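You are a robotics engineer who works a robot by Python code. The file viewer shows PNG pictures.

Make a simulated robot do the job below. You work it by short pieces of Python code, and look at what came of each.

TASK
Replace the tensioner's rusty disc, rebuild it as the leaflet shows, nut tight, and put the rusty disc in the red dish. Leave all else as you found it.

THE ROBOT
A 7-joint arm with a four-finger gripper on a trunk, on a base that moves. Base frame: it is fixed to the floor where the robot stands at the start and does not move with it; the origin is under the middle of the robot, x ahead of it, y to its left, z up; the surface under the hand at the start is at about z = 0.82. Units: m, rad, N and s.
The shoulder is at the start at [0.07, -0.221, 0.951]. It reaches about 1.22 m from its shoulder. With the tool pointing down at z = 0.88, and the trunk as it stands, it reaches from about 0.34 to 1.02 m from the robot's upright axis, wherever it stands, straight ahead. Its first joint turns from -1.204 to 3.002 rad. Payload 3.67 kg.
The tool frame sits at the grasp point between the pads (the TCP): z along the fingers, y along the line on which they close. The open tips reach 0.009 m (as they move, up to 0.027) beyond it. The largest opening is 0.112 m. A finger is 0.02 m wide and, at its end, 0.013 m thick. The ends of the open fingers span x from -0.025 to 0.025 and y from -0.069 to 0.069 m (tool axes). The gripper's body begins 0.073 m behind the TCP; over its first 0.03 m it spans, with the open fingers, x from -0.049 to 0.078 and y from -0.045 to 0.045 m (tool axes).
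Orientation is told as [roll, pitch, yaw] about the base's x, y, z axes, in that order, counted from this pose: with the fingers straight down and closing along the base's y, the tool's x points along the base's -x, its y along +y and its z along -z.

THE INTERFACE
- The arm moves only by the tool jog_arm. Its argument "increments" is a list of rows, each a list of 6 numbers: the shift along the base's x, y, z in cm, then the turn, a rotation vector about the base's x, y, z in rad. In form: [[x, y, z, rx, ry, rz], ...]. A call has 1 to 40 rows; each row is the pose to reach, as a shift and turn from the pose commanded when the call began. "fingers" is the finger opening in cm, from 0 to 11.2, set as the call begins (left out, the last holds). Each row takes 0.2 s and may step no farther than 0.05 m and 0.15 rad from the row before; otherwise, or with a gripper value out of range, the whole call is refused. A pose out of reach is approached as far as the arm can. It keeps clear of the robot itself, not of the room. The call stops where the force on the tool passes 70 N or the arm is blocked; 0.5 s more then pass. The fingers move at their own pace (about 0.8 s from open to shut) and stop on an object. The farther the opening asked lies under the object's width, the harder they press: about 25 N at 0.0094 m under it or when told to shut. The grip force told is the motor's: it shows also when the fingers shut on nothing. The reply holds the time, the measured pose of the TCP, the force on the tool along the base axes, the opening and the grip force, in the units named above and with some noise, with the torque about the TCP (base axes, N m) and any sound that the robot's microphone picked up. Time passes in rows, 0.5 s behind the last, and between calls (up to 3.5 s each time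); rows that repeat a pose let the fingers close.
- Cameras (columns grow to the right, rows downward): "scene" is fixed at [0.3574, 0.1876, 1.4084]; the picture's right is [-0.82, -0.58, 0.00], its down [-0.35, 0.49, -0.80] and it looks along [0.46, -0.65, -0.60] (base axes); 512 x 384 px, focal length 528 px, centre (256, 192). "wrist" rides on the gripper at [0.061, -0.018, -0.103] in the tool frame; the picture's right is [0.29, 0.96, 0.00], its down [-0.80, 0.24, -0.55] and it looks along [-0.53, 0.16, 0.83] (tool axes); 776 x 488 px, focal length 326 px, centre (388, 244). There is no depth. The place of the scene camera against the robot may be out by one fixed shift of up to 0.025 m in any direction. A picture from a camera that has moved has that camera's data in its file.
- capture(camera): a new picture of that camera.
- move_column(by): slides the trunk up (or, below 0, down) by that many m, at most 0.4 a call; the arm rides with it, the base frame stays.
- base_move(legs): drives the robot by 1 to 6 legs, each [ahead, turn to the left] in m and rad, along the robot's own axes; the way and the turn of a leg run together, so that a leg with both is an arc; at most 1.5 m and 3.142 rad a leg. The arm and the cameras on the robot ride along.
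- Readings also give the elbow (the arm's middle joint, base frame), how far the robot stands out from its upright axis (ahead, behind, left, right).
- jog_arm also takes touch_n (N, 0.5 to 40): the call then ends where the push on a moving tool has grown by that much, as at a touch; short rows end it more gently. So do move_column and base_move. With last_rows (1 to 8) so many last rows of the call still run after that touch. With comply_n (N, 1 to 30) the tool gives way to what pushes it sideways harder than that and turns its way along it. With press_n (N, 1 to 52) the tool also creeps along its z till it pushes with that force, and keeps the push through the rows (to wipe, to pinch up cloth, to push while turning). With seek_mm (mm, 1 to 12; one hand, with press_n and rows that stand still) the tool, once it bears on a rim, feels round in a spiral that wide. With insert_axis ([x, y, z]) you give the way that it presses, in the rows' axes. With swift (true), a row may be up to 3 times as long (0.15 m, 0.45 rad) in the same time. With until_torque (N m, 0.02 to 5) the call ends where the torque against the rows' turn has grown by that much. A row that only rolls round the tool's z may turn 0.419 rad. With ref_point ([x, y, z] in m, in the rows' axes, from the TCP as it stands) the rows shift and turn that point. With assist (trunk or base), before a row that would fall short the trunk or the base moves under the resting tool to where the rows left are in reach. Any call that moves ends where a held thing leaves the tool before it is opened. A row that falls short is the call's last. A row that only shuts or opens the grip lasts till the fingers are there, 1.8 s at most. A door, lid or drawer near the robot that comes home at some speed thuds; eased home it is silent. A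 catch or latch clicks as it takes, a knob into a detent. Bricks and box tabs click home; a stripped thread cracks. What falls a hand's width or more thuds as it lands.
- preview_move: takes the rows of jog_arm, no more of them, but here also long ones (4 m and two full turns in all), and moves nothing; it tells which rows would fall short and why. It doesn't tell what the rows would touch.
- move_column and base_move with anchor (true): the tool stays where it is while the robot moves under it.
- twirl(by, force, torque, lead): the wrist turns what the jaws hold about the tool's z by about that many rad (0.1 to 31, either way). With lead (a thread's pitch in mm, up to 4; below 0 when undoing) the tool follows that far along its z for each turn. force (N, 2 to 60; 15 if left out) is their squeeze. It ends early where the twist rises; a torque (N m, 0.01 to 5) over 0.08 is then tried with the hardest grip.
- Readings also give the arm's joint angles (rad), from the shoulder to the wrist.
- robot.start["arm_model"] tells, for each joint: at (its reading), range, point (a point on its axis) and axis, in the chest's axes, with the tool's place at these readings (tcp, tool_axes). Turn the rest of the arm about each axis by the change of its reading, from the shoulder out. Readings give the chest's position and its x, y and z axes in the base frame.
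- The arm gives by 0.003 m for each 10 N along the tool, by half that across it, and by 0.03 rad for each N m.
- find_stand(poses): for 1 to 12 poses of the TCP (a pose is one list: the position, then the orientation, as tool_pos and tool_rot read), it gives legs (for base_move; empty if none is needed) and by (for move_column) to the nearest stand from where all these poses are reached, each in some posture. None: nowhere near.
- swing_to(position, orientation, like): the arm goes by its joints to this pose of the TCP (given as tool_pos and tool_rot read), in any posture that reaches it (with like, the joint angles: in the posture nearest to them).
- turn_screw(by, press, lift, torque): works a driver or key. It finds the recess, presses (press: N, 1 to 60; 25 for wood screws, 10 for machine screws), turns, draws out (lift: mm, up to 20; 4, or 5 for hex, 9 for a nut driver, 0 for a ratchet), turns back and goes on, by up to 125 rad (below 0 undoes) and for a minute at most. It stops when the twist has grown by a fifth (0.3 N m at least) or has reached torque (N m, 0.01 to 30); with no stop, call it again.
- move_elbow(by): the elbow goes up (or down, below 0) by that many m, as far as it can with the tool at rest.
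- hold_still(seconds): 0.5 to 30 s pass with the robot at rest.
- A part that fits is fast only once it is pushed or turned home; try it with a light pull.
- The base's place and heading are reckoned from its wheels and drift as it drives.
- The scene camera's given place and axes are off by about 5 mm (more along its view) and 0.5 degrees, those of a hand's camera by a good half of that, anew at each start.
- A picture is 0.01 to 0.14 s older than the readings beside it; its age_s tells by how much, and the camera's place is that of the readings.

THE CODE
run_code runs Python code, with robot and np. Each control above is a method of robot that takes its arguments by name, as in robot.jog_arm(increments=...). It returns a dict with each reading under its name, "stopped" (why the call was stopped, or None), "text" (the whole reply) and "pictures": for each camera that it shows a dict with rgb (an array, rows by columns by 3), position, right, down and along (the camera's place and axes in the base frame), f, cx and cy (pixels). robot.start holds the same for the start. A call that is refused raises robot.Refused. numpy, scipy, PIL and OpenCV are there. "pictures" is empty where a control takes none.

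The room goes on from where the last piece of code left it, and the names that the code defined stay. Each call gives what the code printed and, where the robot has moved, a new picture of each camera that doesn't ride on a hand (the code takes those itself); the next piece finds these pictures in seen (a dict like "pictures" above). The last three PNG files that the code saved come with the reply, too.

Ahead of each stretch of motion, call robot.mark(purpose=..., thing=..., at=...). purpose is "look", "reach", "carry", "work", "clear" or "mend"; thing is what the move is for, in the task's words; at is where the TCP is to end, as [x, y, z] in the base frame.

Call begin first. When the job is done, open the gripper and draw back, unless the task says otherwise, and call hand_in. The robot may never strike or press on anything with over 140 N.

Request:
begin()

```text
The code runs in /workdir/runs/start0.
t: 0.0
tool_pos: [0.5204, -0.5176, 1.1093]
tool_rot: [-0.001, 0.001, 0.001]
contact_force: [-0.3, 0.2, -0.4]
wrist_torque: [0.0, 0.01, 0.01]
grip_width: 0.112
gripper_force: 0.0
joint angles: [2.96, -0.11, -0.745, 1.854, 0.215, -1.234, -0.799]
elbow: [0.1858, -0.1908, 1.4554]
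trunk travel left (down, up): [-0.399, 0.441]
robot x, y, heading: [0.0034, 0.0012, -0.002]
stands out: [0.584, 0.28, 0.3, 0.596]
chest position: [0.0004, 0.0006, 0.9508]
chest axes: [[1.0, 0.0, -0.0001], [0.0, 1.0, 0.0004], [0.0001, -0.0004, 1.0]]
at 0 s; pictures: scene
```

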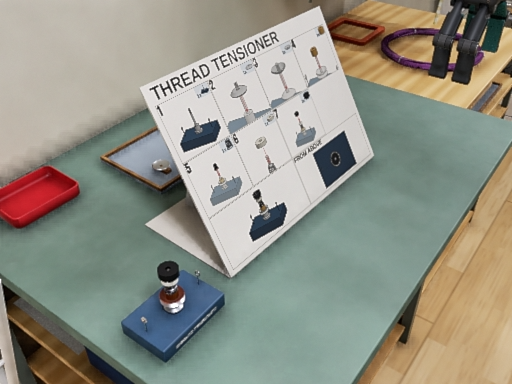

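```python
from PIL import Image
import cv2
print(robot.start.keys())
print(robot.start['arm_model'])
s=robot.capture(camera='scene'); w=robot.capture(camera='wrist')
print(s['text']); print(w['text'])
S=s['pictures']['scene']; W=w['pictures']['wrist']
for P in (S,W): print({k:v for k,v in P.items() if k!='rgb'})
Image.fromarray(S['rgb']).resize((1536,1152),Image.LANCZOS).save('s.png')
Image.fromarray(W['rgb']).resize((1552,976),Image.LANCZOS).save('w.png')
```

```text
dict_keys(['stopped', 'text', 't', 'tool_pos', 'tool_rot', 'contact_force', 'wrist_torque', 'grip_width', 'gripper_force', 'joint angles', 'elbow', 'trunk travel left (down, up)', 'robot x, y, heading', 'stands out', 'chest position', 'chest axes', 'pictures', 'arm_model'])
{'at': [2.96008, -0.10926, -0.74473, 1.85337, 0.21468, -1.23395, -0.79988], 'range': [[-1.15192, 2.96706], [-0.40143, 2.56563], [-2.56563, 2.56563], [0.03491, 2.51327], [-2.86234, 2.86234], [-2.00713, 2.00713], [-3.00197, 3.00197]], 'point': [[0.0699, -0.1358, 0.0001], [0.0699, -0.2211, 0.0002], [0.0979, -0.2041, 0.1527], [0.1901, -0.1889, 0.5064], [0.3049, -0.296, 0.4894], [0.5194, -0.5171, 0.3817], [0.5194, -0.5172, 0.3267]], 'axis': [[0.0, -1.0, 0.0004], [0.9836, -0.0001, -0.1805], [0.1794, 0.1093, 0.9777], [0.6522, 0.7308, -0.2014], [0.6573, -0.6775, -0.3301], [-0.7176, -0.6964, 0.0004], [0.0001, -0.0006, -1.0]], 'slides': [False, False, False, False, False, False, False], 'tcp': [0.5194, -0.5173, 0.1602], 'tool_axes': [[-1.0, 0.0005, -0.0001], [0.0005, 1.0, -0.0006], [0.0001, -0.0006, -1.0]]}
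taken
taken
{'position': array([0.3574, 0.1876, 1.4084]), 'right': array([-0.8162, -0.5778,  0.    ]), 'down': array([-0.3479,  0.4913, -0.7985]), 'along': array([ 0.4614, -0.6517, -0.602 ]), 'f': 527.5, 'cx': 256.0, 'cy': 192.0, 'age_s': 0.068}
{'position': array([ 0.4577, -0.5378,  1.2146]), 'right': array([-2.880e-01,  9.576e-01, -3.000e-04]), 'down': array([0.7971, 0.2399, 0.5541]), 'along': array([ 0.5308,  0.1594, -0.8324]), 'f': 325.8, 'cx': 388.0, 'cy': 244.0, 'age_s': 0.036}
at 0 s; pictures: s.png, w.png
```

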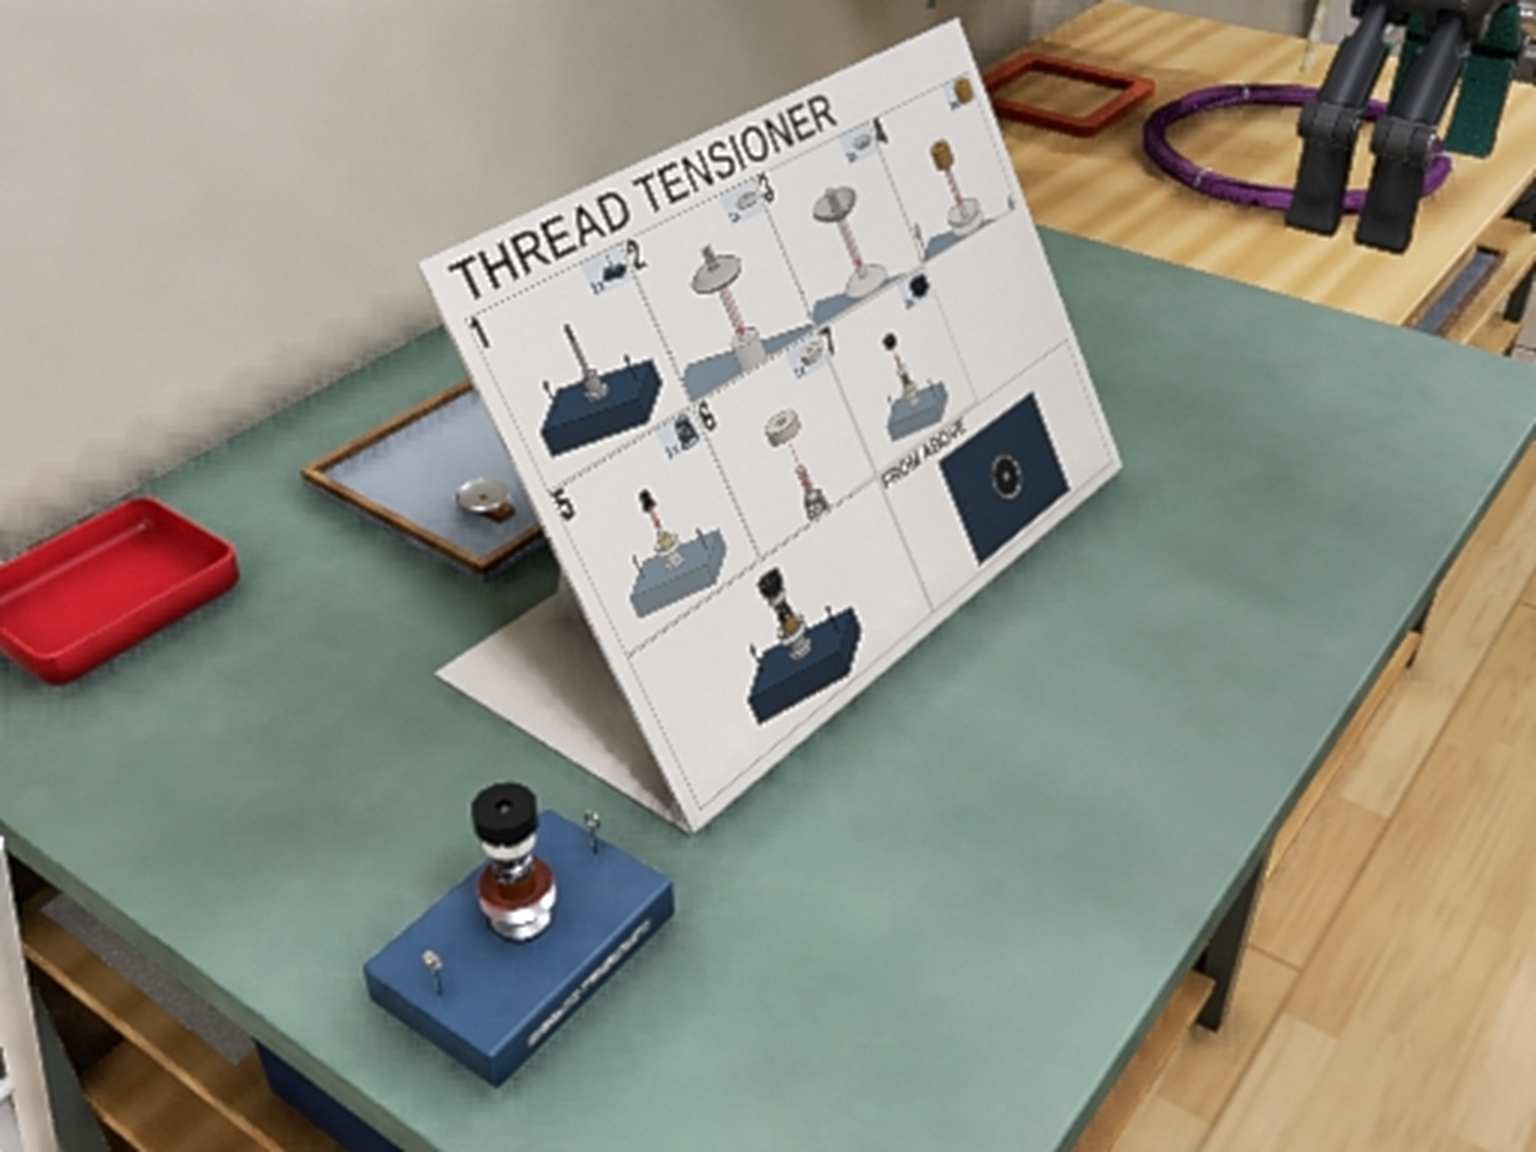

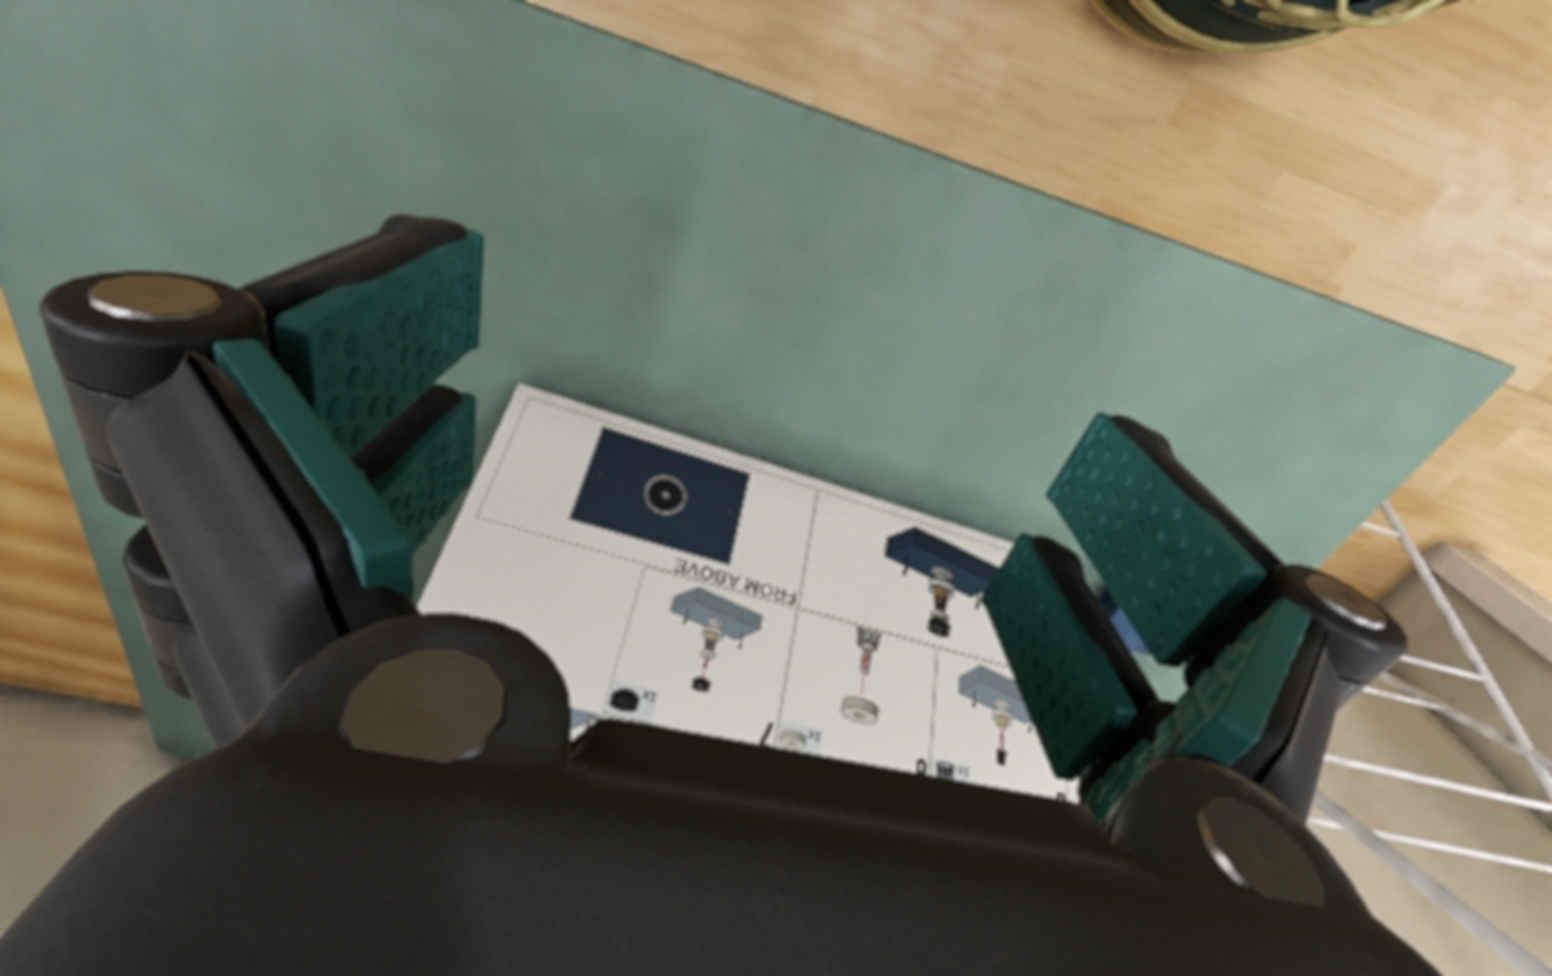

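```python
def cap(cam,n=1):
    Ps=[robot.capture(camera=cam)['pictures'][cam] for _ in range(n)]
    P=dict(Ps[-1]); P['rgb']=np.mean([p['rgb'].astype(float) for p in Ps],0).round().astype(np.uint8)
    return P
def ray(P,u,v):
    d=np.array(P['along'])+np.array(P['right'])*(u-P['cx'])/P['f']+np.array(P['down'])*(v-P['cy'])/P['f']
    return np.array(P['position']),d/np.linalg.norm(d)
def onz(P,u,v,z):
    o,d=ray(P,u,v); return o+d*(z-o[2])/d[2]
def proj(P,X):
    d=np.array(X)-P['position']; z=d@P['along']
    return np.stack([P['cx']+P['f']*(d@P['right'])/z,P['cy']+P['f']*(d@P['down'])/z],-1)
def crop(P,box,k,name,rot=False):
    im=Image.fromarray(P['rgb']).crop(box); im=im.resize((im.width*k,im.height*k),Image.BICUBIC)
    if rot: im=im.rotate(180)
    im.save(name)
S=cap('scene',12); W=cap('wrist',8)
S0=S;W0=W
crop(S,(110,240,240,370),9,'a.png')
crop(S,(150,10,350,170),7,'b.png')
crop(S,(90,115,200,205),10,'c.png')
for n,(u,v) in dict(base1=(166,362),base2=(225,304),base3=(123,333),leaf1=(231,277),leaf2=(374,155),leaf3=(146,224),tray1=(161,192),tray2=(101,158),disc=(161,168),dish=(35,200),edge1=(353,383),edge2=(511,143),edge3=(0,275),edge4=(146,383)).items():
    print(n,onz(S,u,v,0.82).round(3))
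for n,(u,v) in dict(leaf2=(260,191),corner=(757,184),edge=(263,0)).items(): print(n,onz(W,u,v,0.82).round(3))
```

```text
base1 [ 0.692 -0.083  0.82 ]
base2 [ 0.69  -0.204  0.82 ]
base3 [ 0.772 -0.083  0.82 ]
leaf1 [ 0.715 -0.251  0.82 ]
leaf2 [ 0.684 -0.691  0.82 ]
leaf3 [ 0.91  -0.266  0.82 ]
tray1 [ 0.952 -0.348  0.82 ]
tray2 [ 1.131 -0.361  0.82 ]
disc [ 1.007 -0.405  0.82 ]
dish [ 1.122 -0.198  0.82 ]
edge1 [ 0.48  -0.195  0.82 ]
edge2 [ 0.468 -0.901  0.82 ]
edge3 [ 1.007 -0.05   0.82 ]
edge4 [ 0.691 -0.046  0.82 ]
leaf2 [ 0.678 -0.647  0.82 ]
corner [ 0.482 -0.031  0.82 ]
edge [ 0.472 -0.66   0.82 ]
at 0 s; pictures: a.png, b.png, c.png
```

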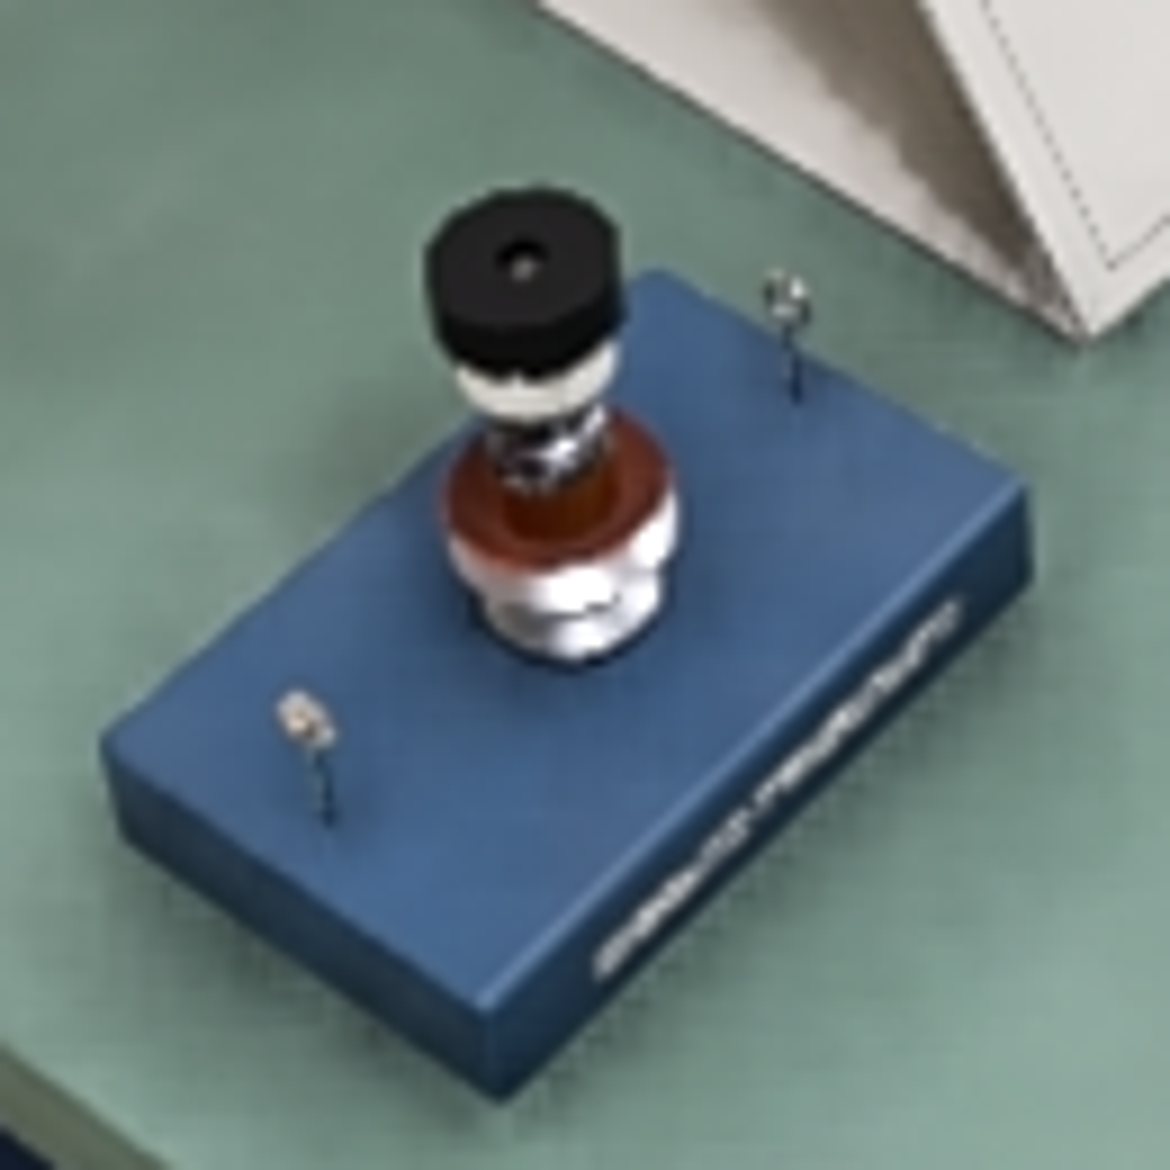

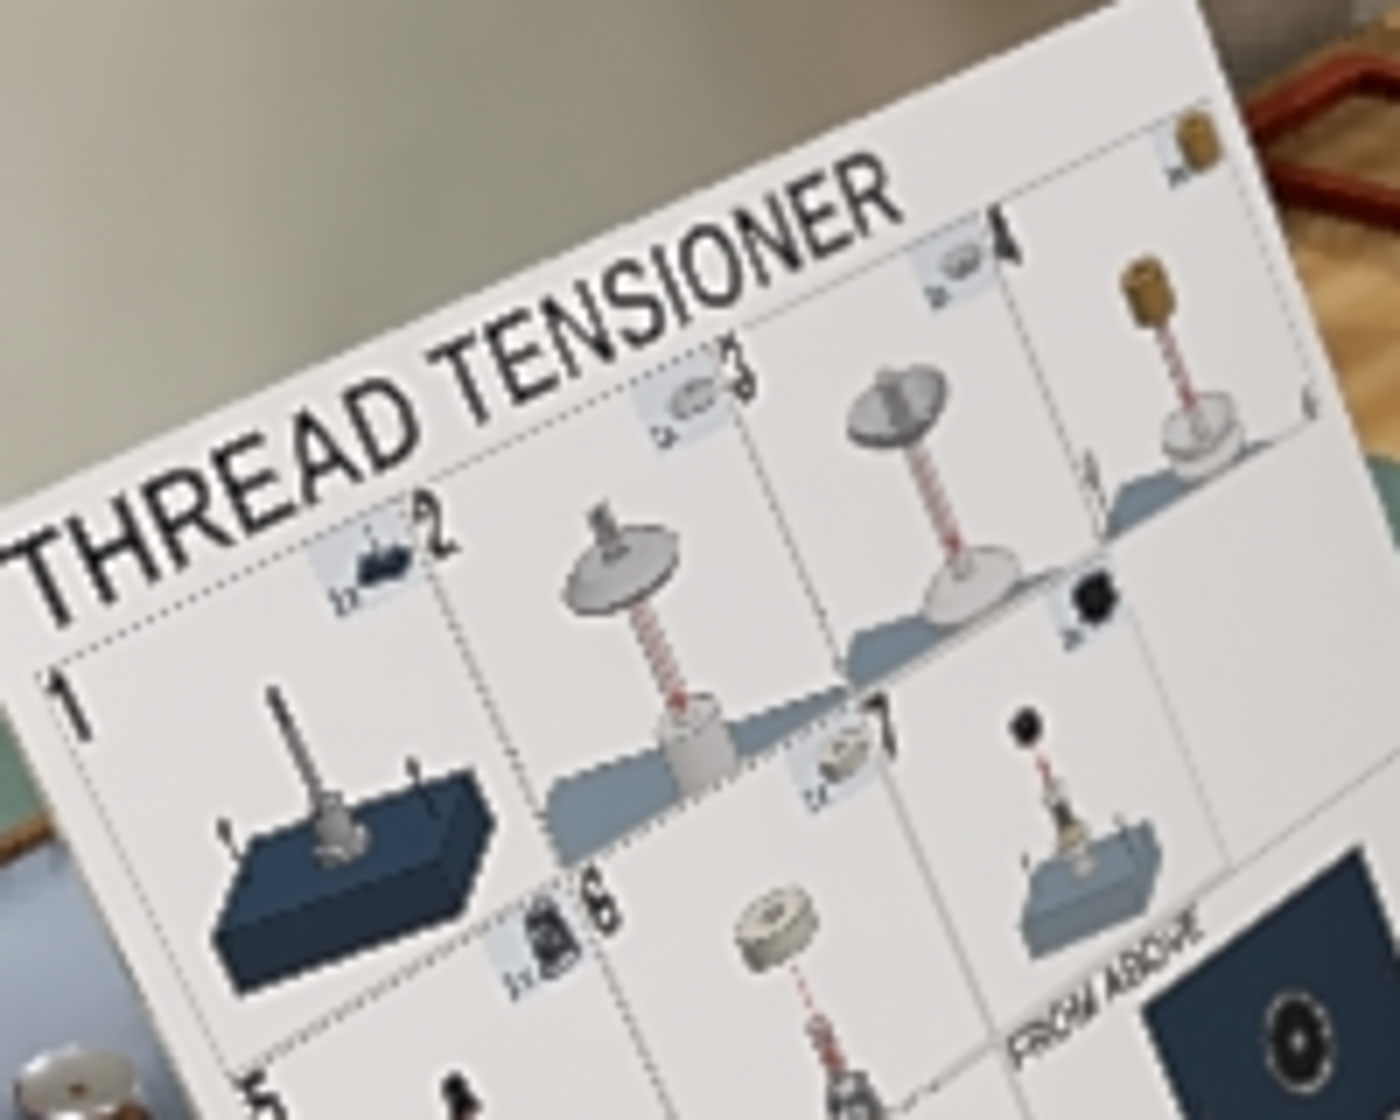

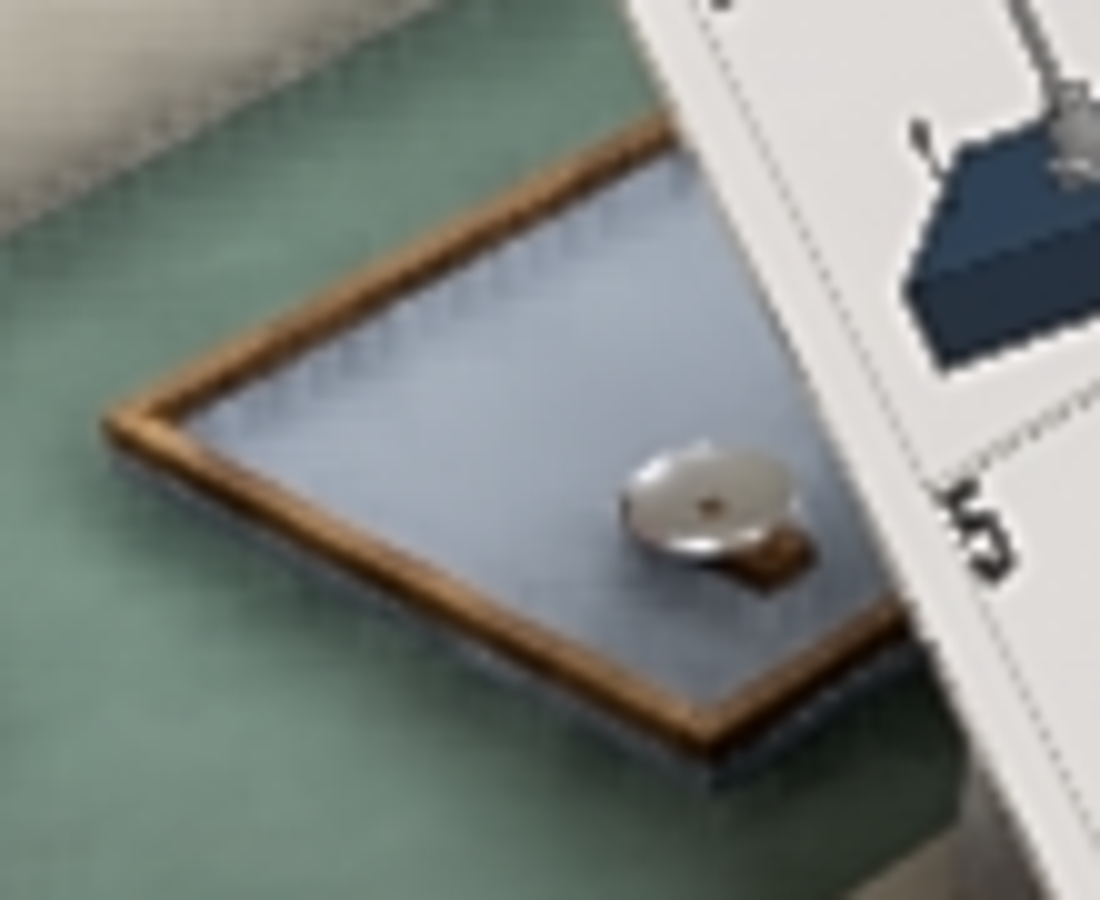

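```python
A=onz(S,231,277,0.82);B=onz(S,374,155,0.82)
e=(B-A)/np.linalg.norm(B-A)
def onplane(P,u,v,p,n):
    o,d=ray(P,u,v); return o+d*((np.array(p)-o)@n)/(d@n)
print(onplane(S,140,88,A,e),onplane(S,319.5,6,B,e))
H=cv2.getPerspectiveTransform(np.float32([[140,88],[319.5,6],[374,155],[231,277]]),np.float32([[0,0],[1400,0],[1400,1050],[0,1050]]))
Image.fromarray(cv2.warpPerspective(S['rgb'],H,(1400,1050),flags=cv2.INTER_CUBIC)).save('a.png')
crop(W,(270,240,560,410),5,'b.png',True)
poses=[[0.73,-0.13,0.88,0,0,0],[0.73,-0.13,1.02,0,0,0],[1.0,-0.39,0.86,0,0,0],[1.0,-0.39,1.15,0,0,0],[1.11,-0.19,0.86,0,0,0],[0.58,-0.15,0.85,0,0,0]]
print(robot.find_stand(poses=poses))
c=(onz(S,166,362,.82)+onz(S,225,304,.82))/2+(onz(S,123,333,.82)-onz(S,166,362,.82))/2
print(c)
for z in np.arange(0.82,0.95,0.01): print(round(z,2),(proj(S,[c[0],c[1],z])-[110,240])*9)
```

```text
[ 0.87102064 -0.26233135  1.08655654] [ 0.84061826 -0.70210334  1.08967143]
{'stopped': None, 'text': 'legs: [[0.0, -0.644], [0.375, 0.0], [0.0, 0.644]]\nby: 0.0', 'legs': [[0.0, -0.644], [0.375, 0.0], [0.0, 0.644]], 'by': 0.0, 'pictures': {}}
[ 0.73062613 -0.14336387  0.82      ]
0.82 [588.57271287 702.80983121]
0.83 [582.63993633 660.5906364 ]
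0.84 [576.60931933 617.67518318]
0.85 [570.47842143 574.04610483]
0.86 [564.24472037 529.68545219]
0.87 [557.90560858 484.5746691 ]
0.88 [551.45838954 438.69456646]
0.89 [544.90027397 392.02529503]
0.9 [538.22837582 344.54631684]
0.91 [531.43970799 296.236375  ]
0.92 [524.53117791 247.07346198]
0.93 [517.49958285 197.03478621]
0.94 [510.34160492 146.0967368 ]
at 0 s; pictures: scene, a.png, b.png
```

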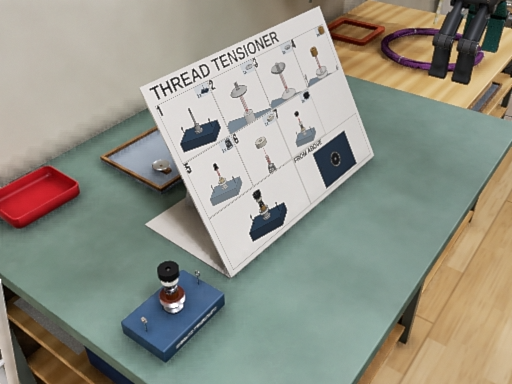

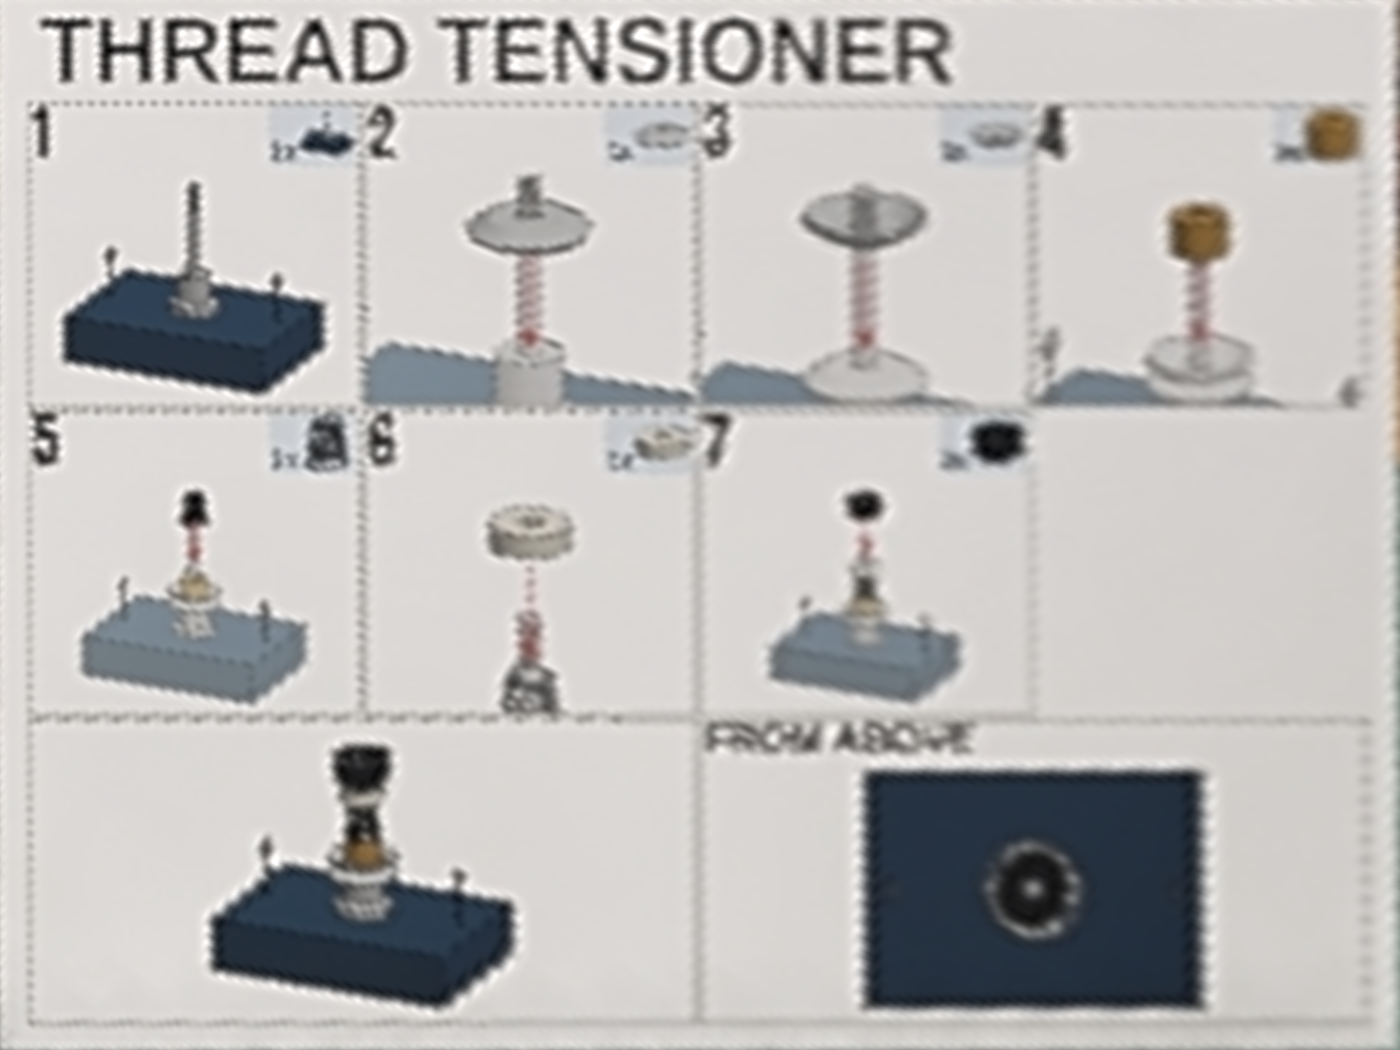

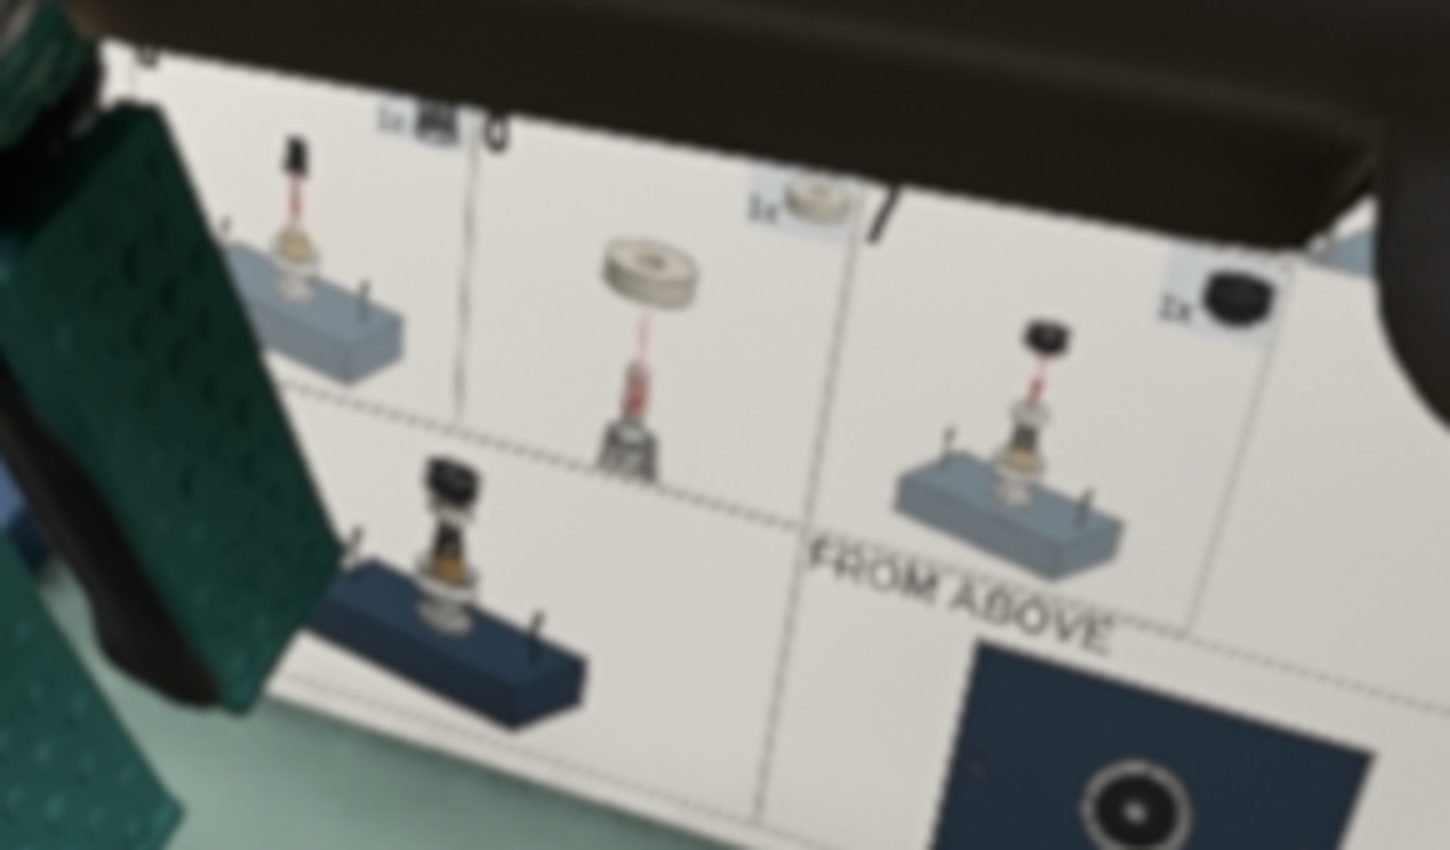

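```python
from scipy.spatial.transform import Rotation as Rot
from scipy.optimize import least_squares
AM=robot.start['arm_model']
q0=np.array(AM['at']); QR=np.array(AM['range']); PT=np.array(AM['point']); AX=np.array(AM['axis']); AX/=np.linalg.norm(AX,axis=1)[:,None]
R0=np.array([[-1.,0,0],[0,1,0],[0,0,-1]])
def fk(q,chest=(0,0,0.951),head=0):
    R=Rot.from_rotvec([0,0,head]).as_matrix(); t=np.array(chest,float); pts=[]
    for i in range(7):
        pts.append(R@PT[i]+t)
        Ri=Rot.from_rotvec(AX[i]*(q[i]-q0[i])).as_matrix()
        t=t+R@(PT[i]-Ri@PT[i]); R=R@Ri
    return R@np.array(AM['tcp'])+t, R@np.array(AM['tool_axes']).T, np.array(pts)
def Rtool(rpy): return Rot.from_euler('xyz',rpy).as_matrix()@R0
def ik(p,rpy,chest,qi=None,head=0,wel=0.0):
    qi=q0 if qi is None else np.array(qi); Rt=Rtool(rpy)
    def f(q):
        x,R,pts=fk(q,chest,head)
        return np.r_[(x-p)*100,Rot.from_matrix(R@Rt.T).as_rotvec()*30,0.02*(q-qi),wel*(2.2-pts[3][2])]
    r=least_squares(f,np.clip(qi,QR[:,0]+1e-3,QR[:,1]-1e-3),bounds=(QR[:,0],QR[:,1]))
    x,R,pts=fk(r.x,chest,head)
    return r.x,np.linalg.norm(x-p),pts
for bx in (0,0.08,0.14):
  for cz in (0.951,1.15,1.3):
    print('base',bx,'chest',cz)
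    for p in poses:
        q,err,pts=ik(np.array(p[:3]),p[3:],(bx,0,cz),wel=0.1)
        print('  ',p[:3],round(err,4),q.round(2),pts[3].round(2))
```

```text
base 0 chest 0.951
   [0.73, -0.13, 0.88] 0.0 [ 2.65 -0.2   0.01  1.79  0.22 -0.87 -0.05] [ 0.34 -0.12  1.38]
   [0.73, -0.13, 1.02] 0.0 [ 2.79 -0.18 -0.    1.67  0.19 -1.12 -0.02] [ 0.28 -0.13  1.42]
   [1.0, -0.39, 0.86] 0.0 [ 2.07  0.09 -0.25  0.77  0.18 -1.31 -0.25] [ 0.54 -0.28  1.17]
   [1.0, -0.39, 1.15] 0.0217 [ 2.06  0.14 -0.42  0.15  0.32 -1.87 -0.21] [ 0.54 -0.31  1.16]
   [1.11, -0.19, 0.86] 0.0298 [ 1.76 -0.05 -0.32  0.15  0.33 -1.55  0.01] [ 0.59 -0.21  1.02]
   [0.58, -0.15, 0.85] 0.0 [ 2.84 -0.19  0.04  2.18  0.27 -0.67 -0.12] [ 0.26 -0.12  1.43]
base 0 chest 1.15
   [0.73, -0.13, 0.88] 0.0 [ 2.38 -0.24 -0.02  1.83  0.36 -0.56 -0.15] [ 0.45 -0.1   1.49]
   [0.73, -0.13, 1.02] 0.0 [ 2.58 -0.23 -0.01  1.82  0.29 -0.77 -0.1 ] [ 0.37 -0.1   1.56]
   [1.0, -0.39, 0.86] 0.0 [ 1.88  0.1  -0.23  0.81  0.21 -1.08 -0.27] [ 0.57 -0.28  1.27]
   [1.0, -0.39, 1.15] 0.0 [ 2.11  0.09 -0.3   0.65  0.22 -1.47 -0.25] [ 0.53 -0.28  1.38]
   [1.11, -0.19, 0.86] 0.0261 [ 1.57 -0.06 -0.39  0.15  0.39 -1.37  0.  ] [ 0.59 -0.21  1.12]
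   [0.58, -0.15, 0.85] 0.0 [ 2.46 -0.21  0.03  2.2   0.53 -0.29 -0.35] [ 0.42 -0.11  1.52]
base 0 chest 1.3
   [0.73, -0.13, 0.88] 0.0 [ 2.12 -0.25 -0.05  1.76  0.47 -0.39 -0.25] [ 0.52 -0.09  1.53]
   [0.73, -0.13, 1.02] 0.0 [ 2.36 -0.26 -0.04  1.83  0.4  -0.56 -0.19] [ 0.45 -0.09  1.63]
   [1.0, -0.39, 0.86] 0.0 [ 1.65  0.11 -0.23  0.66  0.26 -1.01 -0.27] [ 0.59 -0.29  1.31]
   [1.0, -0.39, 1.15] 0.0 [ 2.03  0.08 -0.28  0.81  0.23 -1.23 -0.27] [ 0.55 -0.27  1.5 ]
   [1.11, -0.19, 0.86] 0.0403 [ 1.42 -0.06 -0.43  0.15  0.43 -1.19 -0.  ] [ 0.58 -0.21  1.19]
   [0.58, -0.15, 0.85] 0.0 [ 2.15 -0.14  0.06  2.1   0.61 -0.05 -0.46] [ 0.52 -0.14  1.55]
base 0.08 chest 0.951
   [0.73, -0.13, 0.88] 0.0 [ 2.78 -0.2   0.04  1.99  0.24 -0.79 -0.06] [ 0.36 -0.12  1.41]
   [0.73, -0.13, 1.02] 0.0 [ 2.93 -0.18  0.03  1.87  0.19 -1.06 -0.02] [ 0.29 -0.13  1.44]
   [1.0, -0.39, 0.86] 0.0 [ 2.27  0.07 -0.25  1.16  0.16 -1.12 -0.29] [ 0.57 -0.27  1.26]
   [1.0, -0.39, 1.15] 0.0 [ 2.36  0.07 -0.33  0.71  0.18 -1.66 -0.27] [ 0.54 -0.27  1.29]
   [1.11, -0.19, 0.86] 0.0 [ 2.02 -0.1  -0.19  0.66  0.22 -1.37 -0.04] [ 0.63 -0.18  1.14]
   [0.58, -0.15, 0.85] 0.0 [ 2.96 -0.19  0.08  2.36  0.3  -0.61 -0.13] [ 0.28 -0.12  1.45]
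base 0.08 chest 1.15
   [0.73, -0.13, 0.88] 0.0 [ 2.46 -0.25  0.02  2.03  0.43 -0.45 -0.22] [ 0.49 -0.09  1.52]
   [0.73, -0.13, 1.02] 0.0 [ 2.7  -0.23  0.02  2.02  0.32 -0.69 -0.13] [ 0.4  -0.1   1.59]
   [1.0, -0.39, 0.86] 0.0 [ 2.06  0.09 -0.23  1.19  0.21 -0.88 -0.32] [ 0.62 -0.27  1.36]
   [1.0, -0.39, 1.15] 0.0 [ 2.33  0.05 -0.29  1.08  0.18 -1.26 -0.3 ] [ 0.55 -0.26  1.48]
   [1.11, -0.19, 0.86] 0.0 [ 1.83 -0.1  -0.2   0.71  0.24 -1.14 -0.05] [ 0.66 -0.17  1.25]
   [0.58, -0.15, 0.85] 0.0 [ 2.51 -0.18  0.09  2.38  0.62 -0.15 -0.44] [ 0.48 -0.13  1.54]
base 0.08 chest 1.3
   [0.73, -0.13, 0.88] 0.0 [ 2.18 -0.24  0.    1.96  0.58 -0.25 -0.36] [ 0.58 -0.1   1.56]
   [0.73, -0.13, 1.02] 0.0 [ 2.45 -0.26  0.01  2.03  0.48 -0.44 -0.26] [ 0.5  -0.09  1.66]
   [1.0, -0.39, 0.86] 0.0 [ 1.84  0.1  -0.21  1.09  0.26 -0.77 -0.34] [ 0.66 -0.28  1.4 ]
   [1.0, -0.39, 1.15] 0.0 [ 2.21  0.06 -0.27  1.19  0.21 -1.04 -0.32] [ 0.59 -0.26  1.58]
   [1.11, -0.19, 0.86] 0.0 [ 1.59 -0.1  -0.25  0.52  0.29 -1.09 -0.05] [ 0.67 -0.18  1.27]
   [0.58, -0.15, 0.85] 0.0 [ 2.15 -0.08  0.12  2.26  0.46  0.13 -0.33] [ 0.6  -0.18  1.55]
base 0.14 chest 0.951
   [0.73, -0.13, 0.88] 0.0 [ 2.87 -0.2   0.07  2.13  0.26 -0.74 -0.07] [ 0.38 -0.12  1.43]
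   [0.73, -0.13, 1.02] 0.0204 [ 2.97 -0.4  -0.14  1.95  0.47 -1.16 -0.3 ] [ 0.33 -0.02  1.42]
   [1.0, -0.39, 0.86] 0.0 [ 2.38  0.06 -0.26  1.38  0.16 -1.02 -0.31] [ 0.59 -0.26  1.3 ]
   [1.0, -0.39, 1.15] 0.0 [ 2.53  0.04 -0.32  1.01  0.15 -1.53 -0.3 ] [ 0.54 -0.26  1.35]
   [1.11, -0.19, 0.86] 0.0 [ 2.2  -0.11 -0.14  1.01  0.19 -1.2  -0.06] [ 0.65 -0.17  1.22]
   [0.58, -0.15, 0.85] 0.0281 [ 2.97 -0.4  -0.03  2.45  0.7  -0.69 -0.55] [ 0.33 -0.02  1.42]
base 0.14 chest 1.15
   [0.73, -0.13, 0.88] 0.0 [ 2.52 -0.25  0.05  2.18  0.49 -0.36 -0.28] [ 0.53 -0.09  1.54]
   [0.73, -0.13, 1.02] 0.0 [ 2.78 -0.24  0.06  2.16  0.35 -0.63 -0.15] [ 0.42 -0.1   1.61]
   [1.0, -0.39, 0.86] 0.0 [ 2.15  0.08 -0.23  1.41  0.22 -0.76 -0.36] [ 0.66 -0.27  1.4 ]
   [1.0, -0.39, 1.15] 0.0 [ 2.45  0.04 -0.3   1.31  0.17 -1.16 -0.32] [ 0.57 -0.25  1.53]
   [1.11, -0.19, 0.86] 0.0 [ 1.99 -0.12 -0.15  1.05  0.23 -0.96 -0.09] [ 0.7  -0.16  1.33]
   [0.58, -0.15, 0.85] 0.0 [ 2.53 -0.12  0.15  2.5   0.61 -0.02 -0.42] [ 0.54 -0.15  1.55]
base 0.14 chest 1.3
   [0.73, -0.13, 0.88] 0.0 [ 2.21 -0.21  0.06  2.09  0.64 -0.13 -0.43] [ 0.64 -0.11  1.57]
   [0.73, -0.13, 1.02] 0.0 [ 2.5  -0.26  0.05  2.17  0.54 -0.35 -0.32] [ 0.54 -0.09  1.68]
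   [1.0, -0.39, 0.86] 0.0 [ 1.93  0.1  -0.21  1.31  0.28 -0.64 -0.39] [ 0.71 -0.28  1.45]
   [1.0, -0.39, 1.15] 0.0 [ 2.32  0.05 -0.28  1.4   0.22 -0.94 -0.36] [ 0.61 -0.25  1.63]
   [1.11, -0.19, 0.86] 0.0 [ 1.77 -0.12 -0.18  0.93  0.27 -0.86 -0.09] [ 0.72 -0.16  1.37]
   [0.58, -0.15, 0.85] 0.0 [ 2.13 -0.07  0.15  2.38  0.34  0.27 -0.2 ] [ 0.67 -0.18  1.54]
at 0 s; pictures: none, as the robot has not moved
```

```python
for i in range(3):
    w=robot.capture(camera='wrist'); print(w.keys(), w['pictures']['wrist']['position'],w['pictures']['wrist']['along'])
robot.mark(purpose='reach',thing="tensioner's nut",at=[0.63,-0.518,1.11])
r=robot.base_move(legs=[[0.11,0]]); print(r['text'])
if not r['stopped']:
    r=robot.move_column(by=0.21,anchor=True); print(r['text'])
W1=cap('wrist',6); print({k:v for k,v in W1.items() if k!='rgb'})
crop(W1,(0,0,776,488),2,'w.png')
```

```text
dict_keys(['stopped', 'text', 'taken', 'pictures']) [ 0.4577 -0.5378  1.2146] [ 0.5308  0.1594 -0.8324]
dict_keys(['stopped', 'text', 'taken', 'pictures']) [ 0.4577 -0.5378  1.2146] [ 0.5308  0.1594 -0.8324]
dict_keys(['stopped', 'text', 'taken', 'pictures']) [ 0.4577 -0.5378  1.2146] [ 0.5308  0.1594 -0.8324]
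t: 1.6
tool_pos: [0.6285, -0.5195, 1.1095]
tool_rot: [-0.001, 0.001, 0.001]
contact_force: [0.0, -0.2, -0.1]
wrist_torque: [-0.01, -0.03, 0.02]
grip_width: 0.112
gripper_force: 0.0
joint angles: [2.96, -0.108, -0.745, 1.854, 0.215, -1.234, -0.799]
elbow: [0.2999, -0.1893, 1.4559]
trunk travel left (down, up): [-0.399, 0.441]
robot x, y, heading: [0.1107, 0.0012, -0.004]
stands out: [0.583, 0.28, 0.3, 0.596]
chest position: [0.109, -0.0008, 0.9514]
chest axes: [[1.0, 0.0004, 0.0001], [-0.0004, 1.0, 0.0002], [-0.0001, -0.0002, 1.0]]
t: 5.3
tool_pos: [0.6303, -0.5179, 1.1104]
tool_rot: [-0.001, 0.001, 0.001]
contact_force: [0.1, 0.6, -0.1]
wrist_torque: [-0.02, 0.02, 0.02]
grip_width: 0.112
gripper_force: 0.1
joint angles: [2.805, 0.007, -0.674, 2.093, 0.284, -0.798, -0.848]
elbow: [0.3803, -0.247, 1.6458]
trunk travel left (down, up): [-0.609, 0.231]
robot x, y, heading: [0.1103, 0.0012, -0.004]
stands out: [0.589, 0.28, 0.3, 0.596]
chest position: [0.1099, -0.001, 1.1598]
chest axes: [[1.0, 0.0003, -0.0001], [-0.0003, 1.0, 0.0004], [0.0001, -0.0004, 1.0]]
{'position': array([ 0.5683, -0.5374,  1.213 ]), 'right': array([-2.866e-01,  9.580e-01, -2.000e-04]), 'down': array([0.797 , 0.2385, 0.5549]), 'along': array([ 0.5317,  0.1589, -0.8319]), 'f': 325.8, 'cx': 388.0, 'cy': 244.0, 'age_s': 0.023}
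at 5 s; pictures: scene, w.png
```

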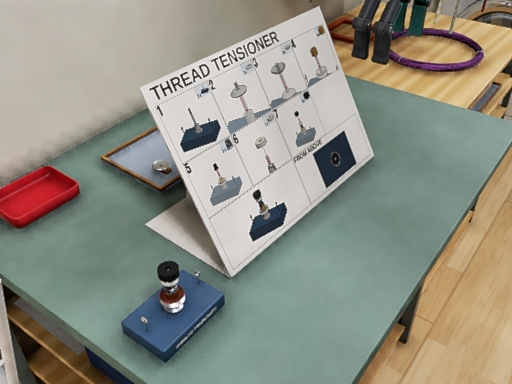

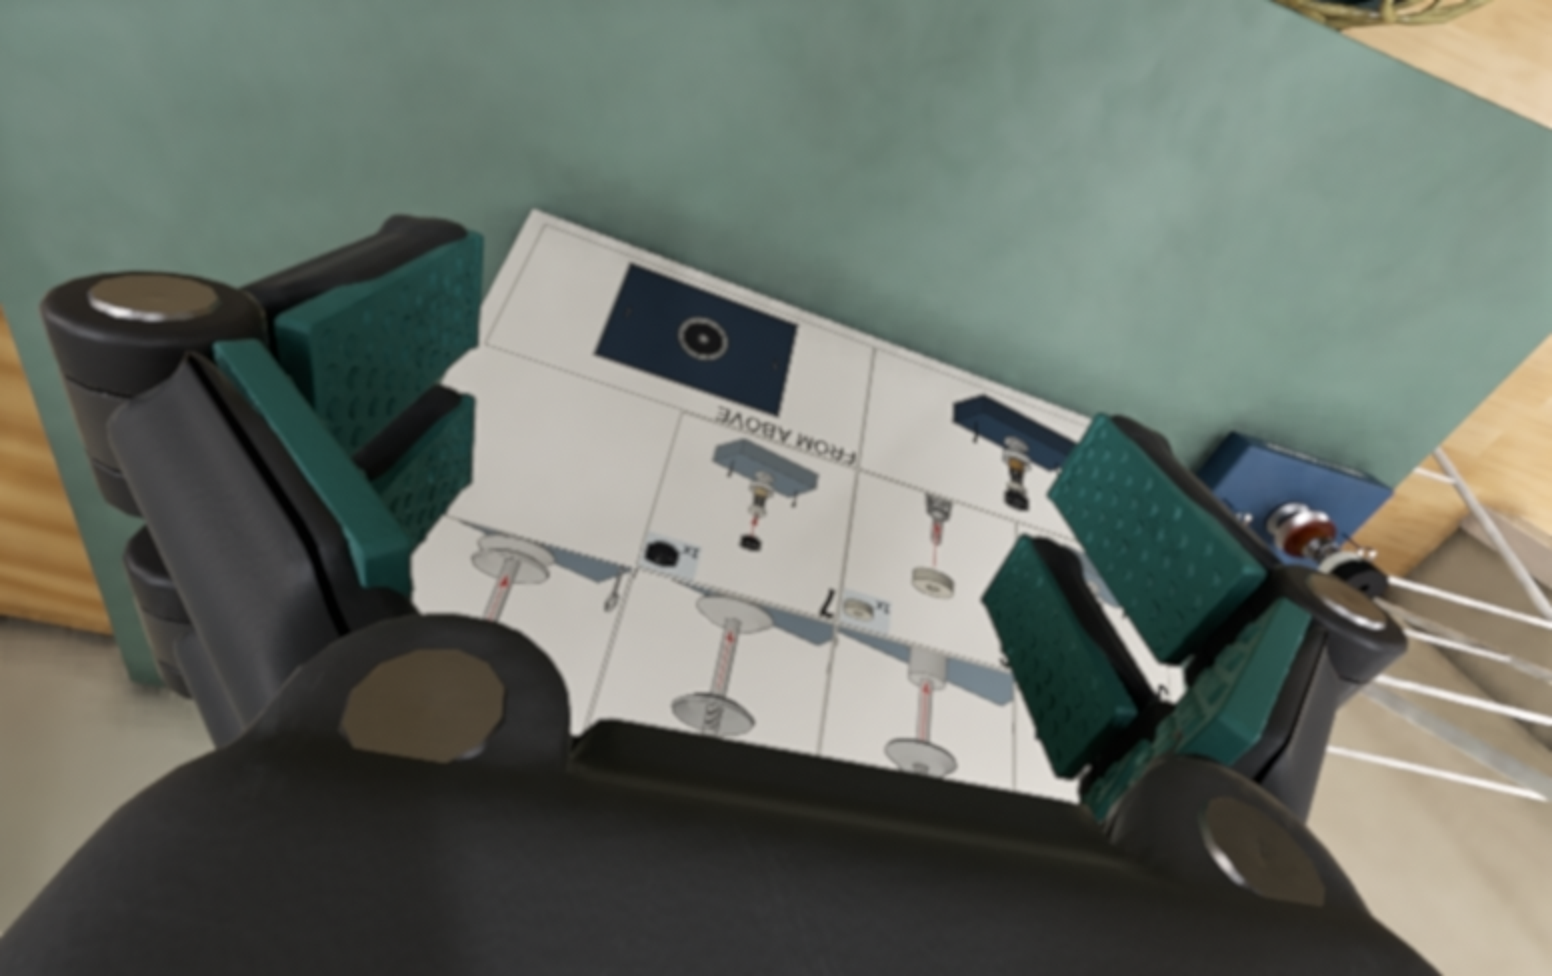

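```python
crop(W1,(220,200,540,400),5,'b.png',True)
CUR=dict(p=np.array([0.6295,-0.5185,1.110]),R=Rot.identity())
LOG=[]
def brief(r):
    print('t',r['t'],'stop',r['stopped'],'| pos',r['tool_pos'],'cmd',CUR['p'].round(4),'rot',r['tool_rot'],'F',r['contact_force'],'T',r['wrist_torque'],'w',r['grip_width'],'gf',r['gripper_force'])
    ex=[l for l in r['text'].split('\n') if l.split(':')[0] not in ('t','tool_pos','tool_rot','contact_force','wrist_torque','grip_width','gripper_force','elbow','trunk travel left (down, up)','robot x, y, heading','stands out','chest position','chest axes')]
    print('   ',ex)
def rows_for(pts,rpy=None,v=0.18,w=0.6,blend=0.03,hold=0):
    P=[CUR['p']]+[np.array(p,float) for p in pts]
    path=[P[0]]
    for i in range(1,len(P)-1):
        a,b,c=P[i-1],P[i],P[i+1]; l1=np.linalg.norm(b-a); l2=np.linalg.norm(c-b)
        s=b+(a-b)/l1*min(blend,l1/2); e=b+(c-b)/l2*min(blend,l2/2)
        for t in np.linspace(0,1,12): path.append((1-t)**2*s+2*t*(1-t)*b+t*t*e)
    path.append(P[-1]); path=np.array(path)
    L=np.r_[0,np.cumsum(np.linalg.norm(np.diff(path,axis=0),axis=1)+1e-12)]
    Rt=CUR['R'] if rpy is None else Rot.from_euler('xyz',rpy)
    rv=(Rt*CUR['R'].inv()).as_rotvec()
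    n=int(max(np.ceil(L[-1]/(v*0.2)),np.ceil(np.linalg.norm(rv)/(w*0.2)),1))
    wts=np.ones(n) if n<3 else np.r_[0.35,0.7,np.ones(n-2),0.65,0.3]
    fr=np.cumsum(wts)/wts.sum()
    rows=[[float((np.interp(f*L[-1],L,path[:,k])-CUR['p'][k])*100) for k in range(3)]+[float(x) for x in rv*f] for f in fr]
    return rows+[rows[-1]]*hold,P[-1],Rt
def go(pts,rpy=None,fingers=None,v=0.18,w=0.6,blend=0.03,hold=0,**kw):
    if np.ndim(pts)==1: pts=[pts]
    rows,pe,Rt=rows_for(pts,rpy,v,w,blend,hold)
    if fingers is not None: kw['fingers']=fingers
    r=robot.jog_arm(increments=rows,**kw)
    if r['stopped'] or 'press_n' in kw or 'comply_n' in kw:
        CUR['p']=np.array(r['tool_pos']); CUR['R']=Rot.from_euler('xyz',r['tool_rot']); print('** cmd re-read')
    else:
        CUR['p']=pe.copy(); CUR['R']=Rt
    LOG.append((CUR['p'].copy(),{k:v for k,v in r.items() if k!='pictures'})); brief(r); return r
CAMP=np.array([0.061,-0.018,-0.103]); CAMR=R0@np.array([[-0.2873,0.9578,0],[0.797,0.2391,0.5547],[0.5313,0.1594,-0.8321]]).T
def wcap(n=6):
    P=cap('wrist',n); P['rep']={k:P[k] for k in('position','right','down','along')}
    R=CUR['R'].as_matrix()@R0
    P['position']=CUR['p']+R@CAMP; P['tcp']=CUR['p'].copy(); P['R']=R
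    print('cam rep-own',(P['rep']['position']-P['position']).round(4), (P['along']-R@CAMR[:,2]).round(4))
    return P
robot.mark(purpose='reach',thing="tensioner's nut",at=[0.73,-0.13,0.93])
r=go([0.66,-0.145,0.985],fingers=8)
W2=wcap(); crop(W2,(0,0,776,488),2,'w.png')
```

```text
t 8.3 stop None | pos [0.6601, -0.1437, 0.9859] cmd [ 0.66  -0.145  0.985] rot [-0.002, 0.001, 0.001] F [1.1, 0.1, 0.3] T [0.01, -0.04, 0.04] w 0.0801 gf 0.0
    ['joint angles: [2.749, -0.243, 0.049, 2.272, 0.436, -0.497, -0.248]', "joints allow a turn about the tool's z of: [0.0, -4.189]"]
cam rep-own [-0.0005  0.0007 -0.0008] [-0.0011 -0.0021 -0.0011]
at 8 s; pictures: scene, b.png, w.png
```

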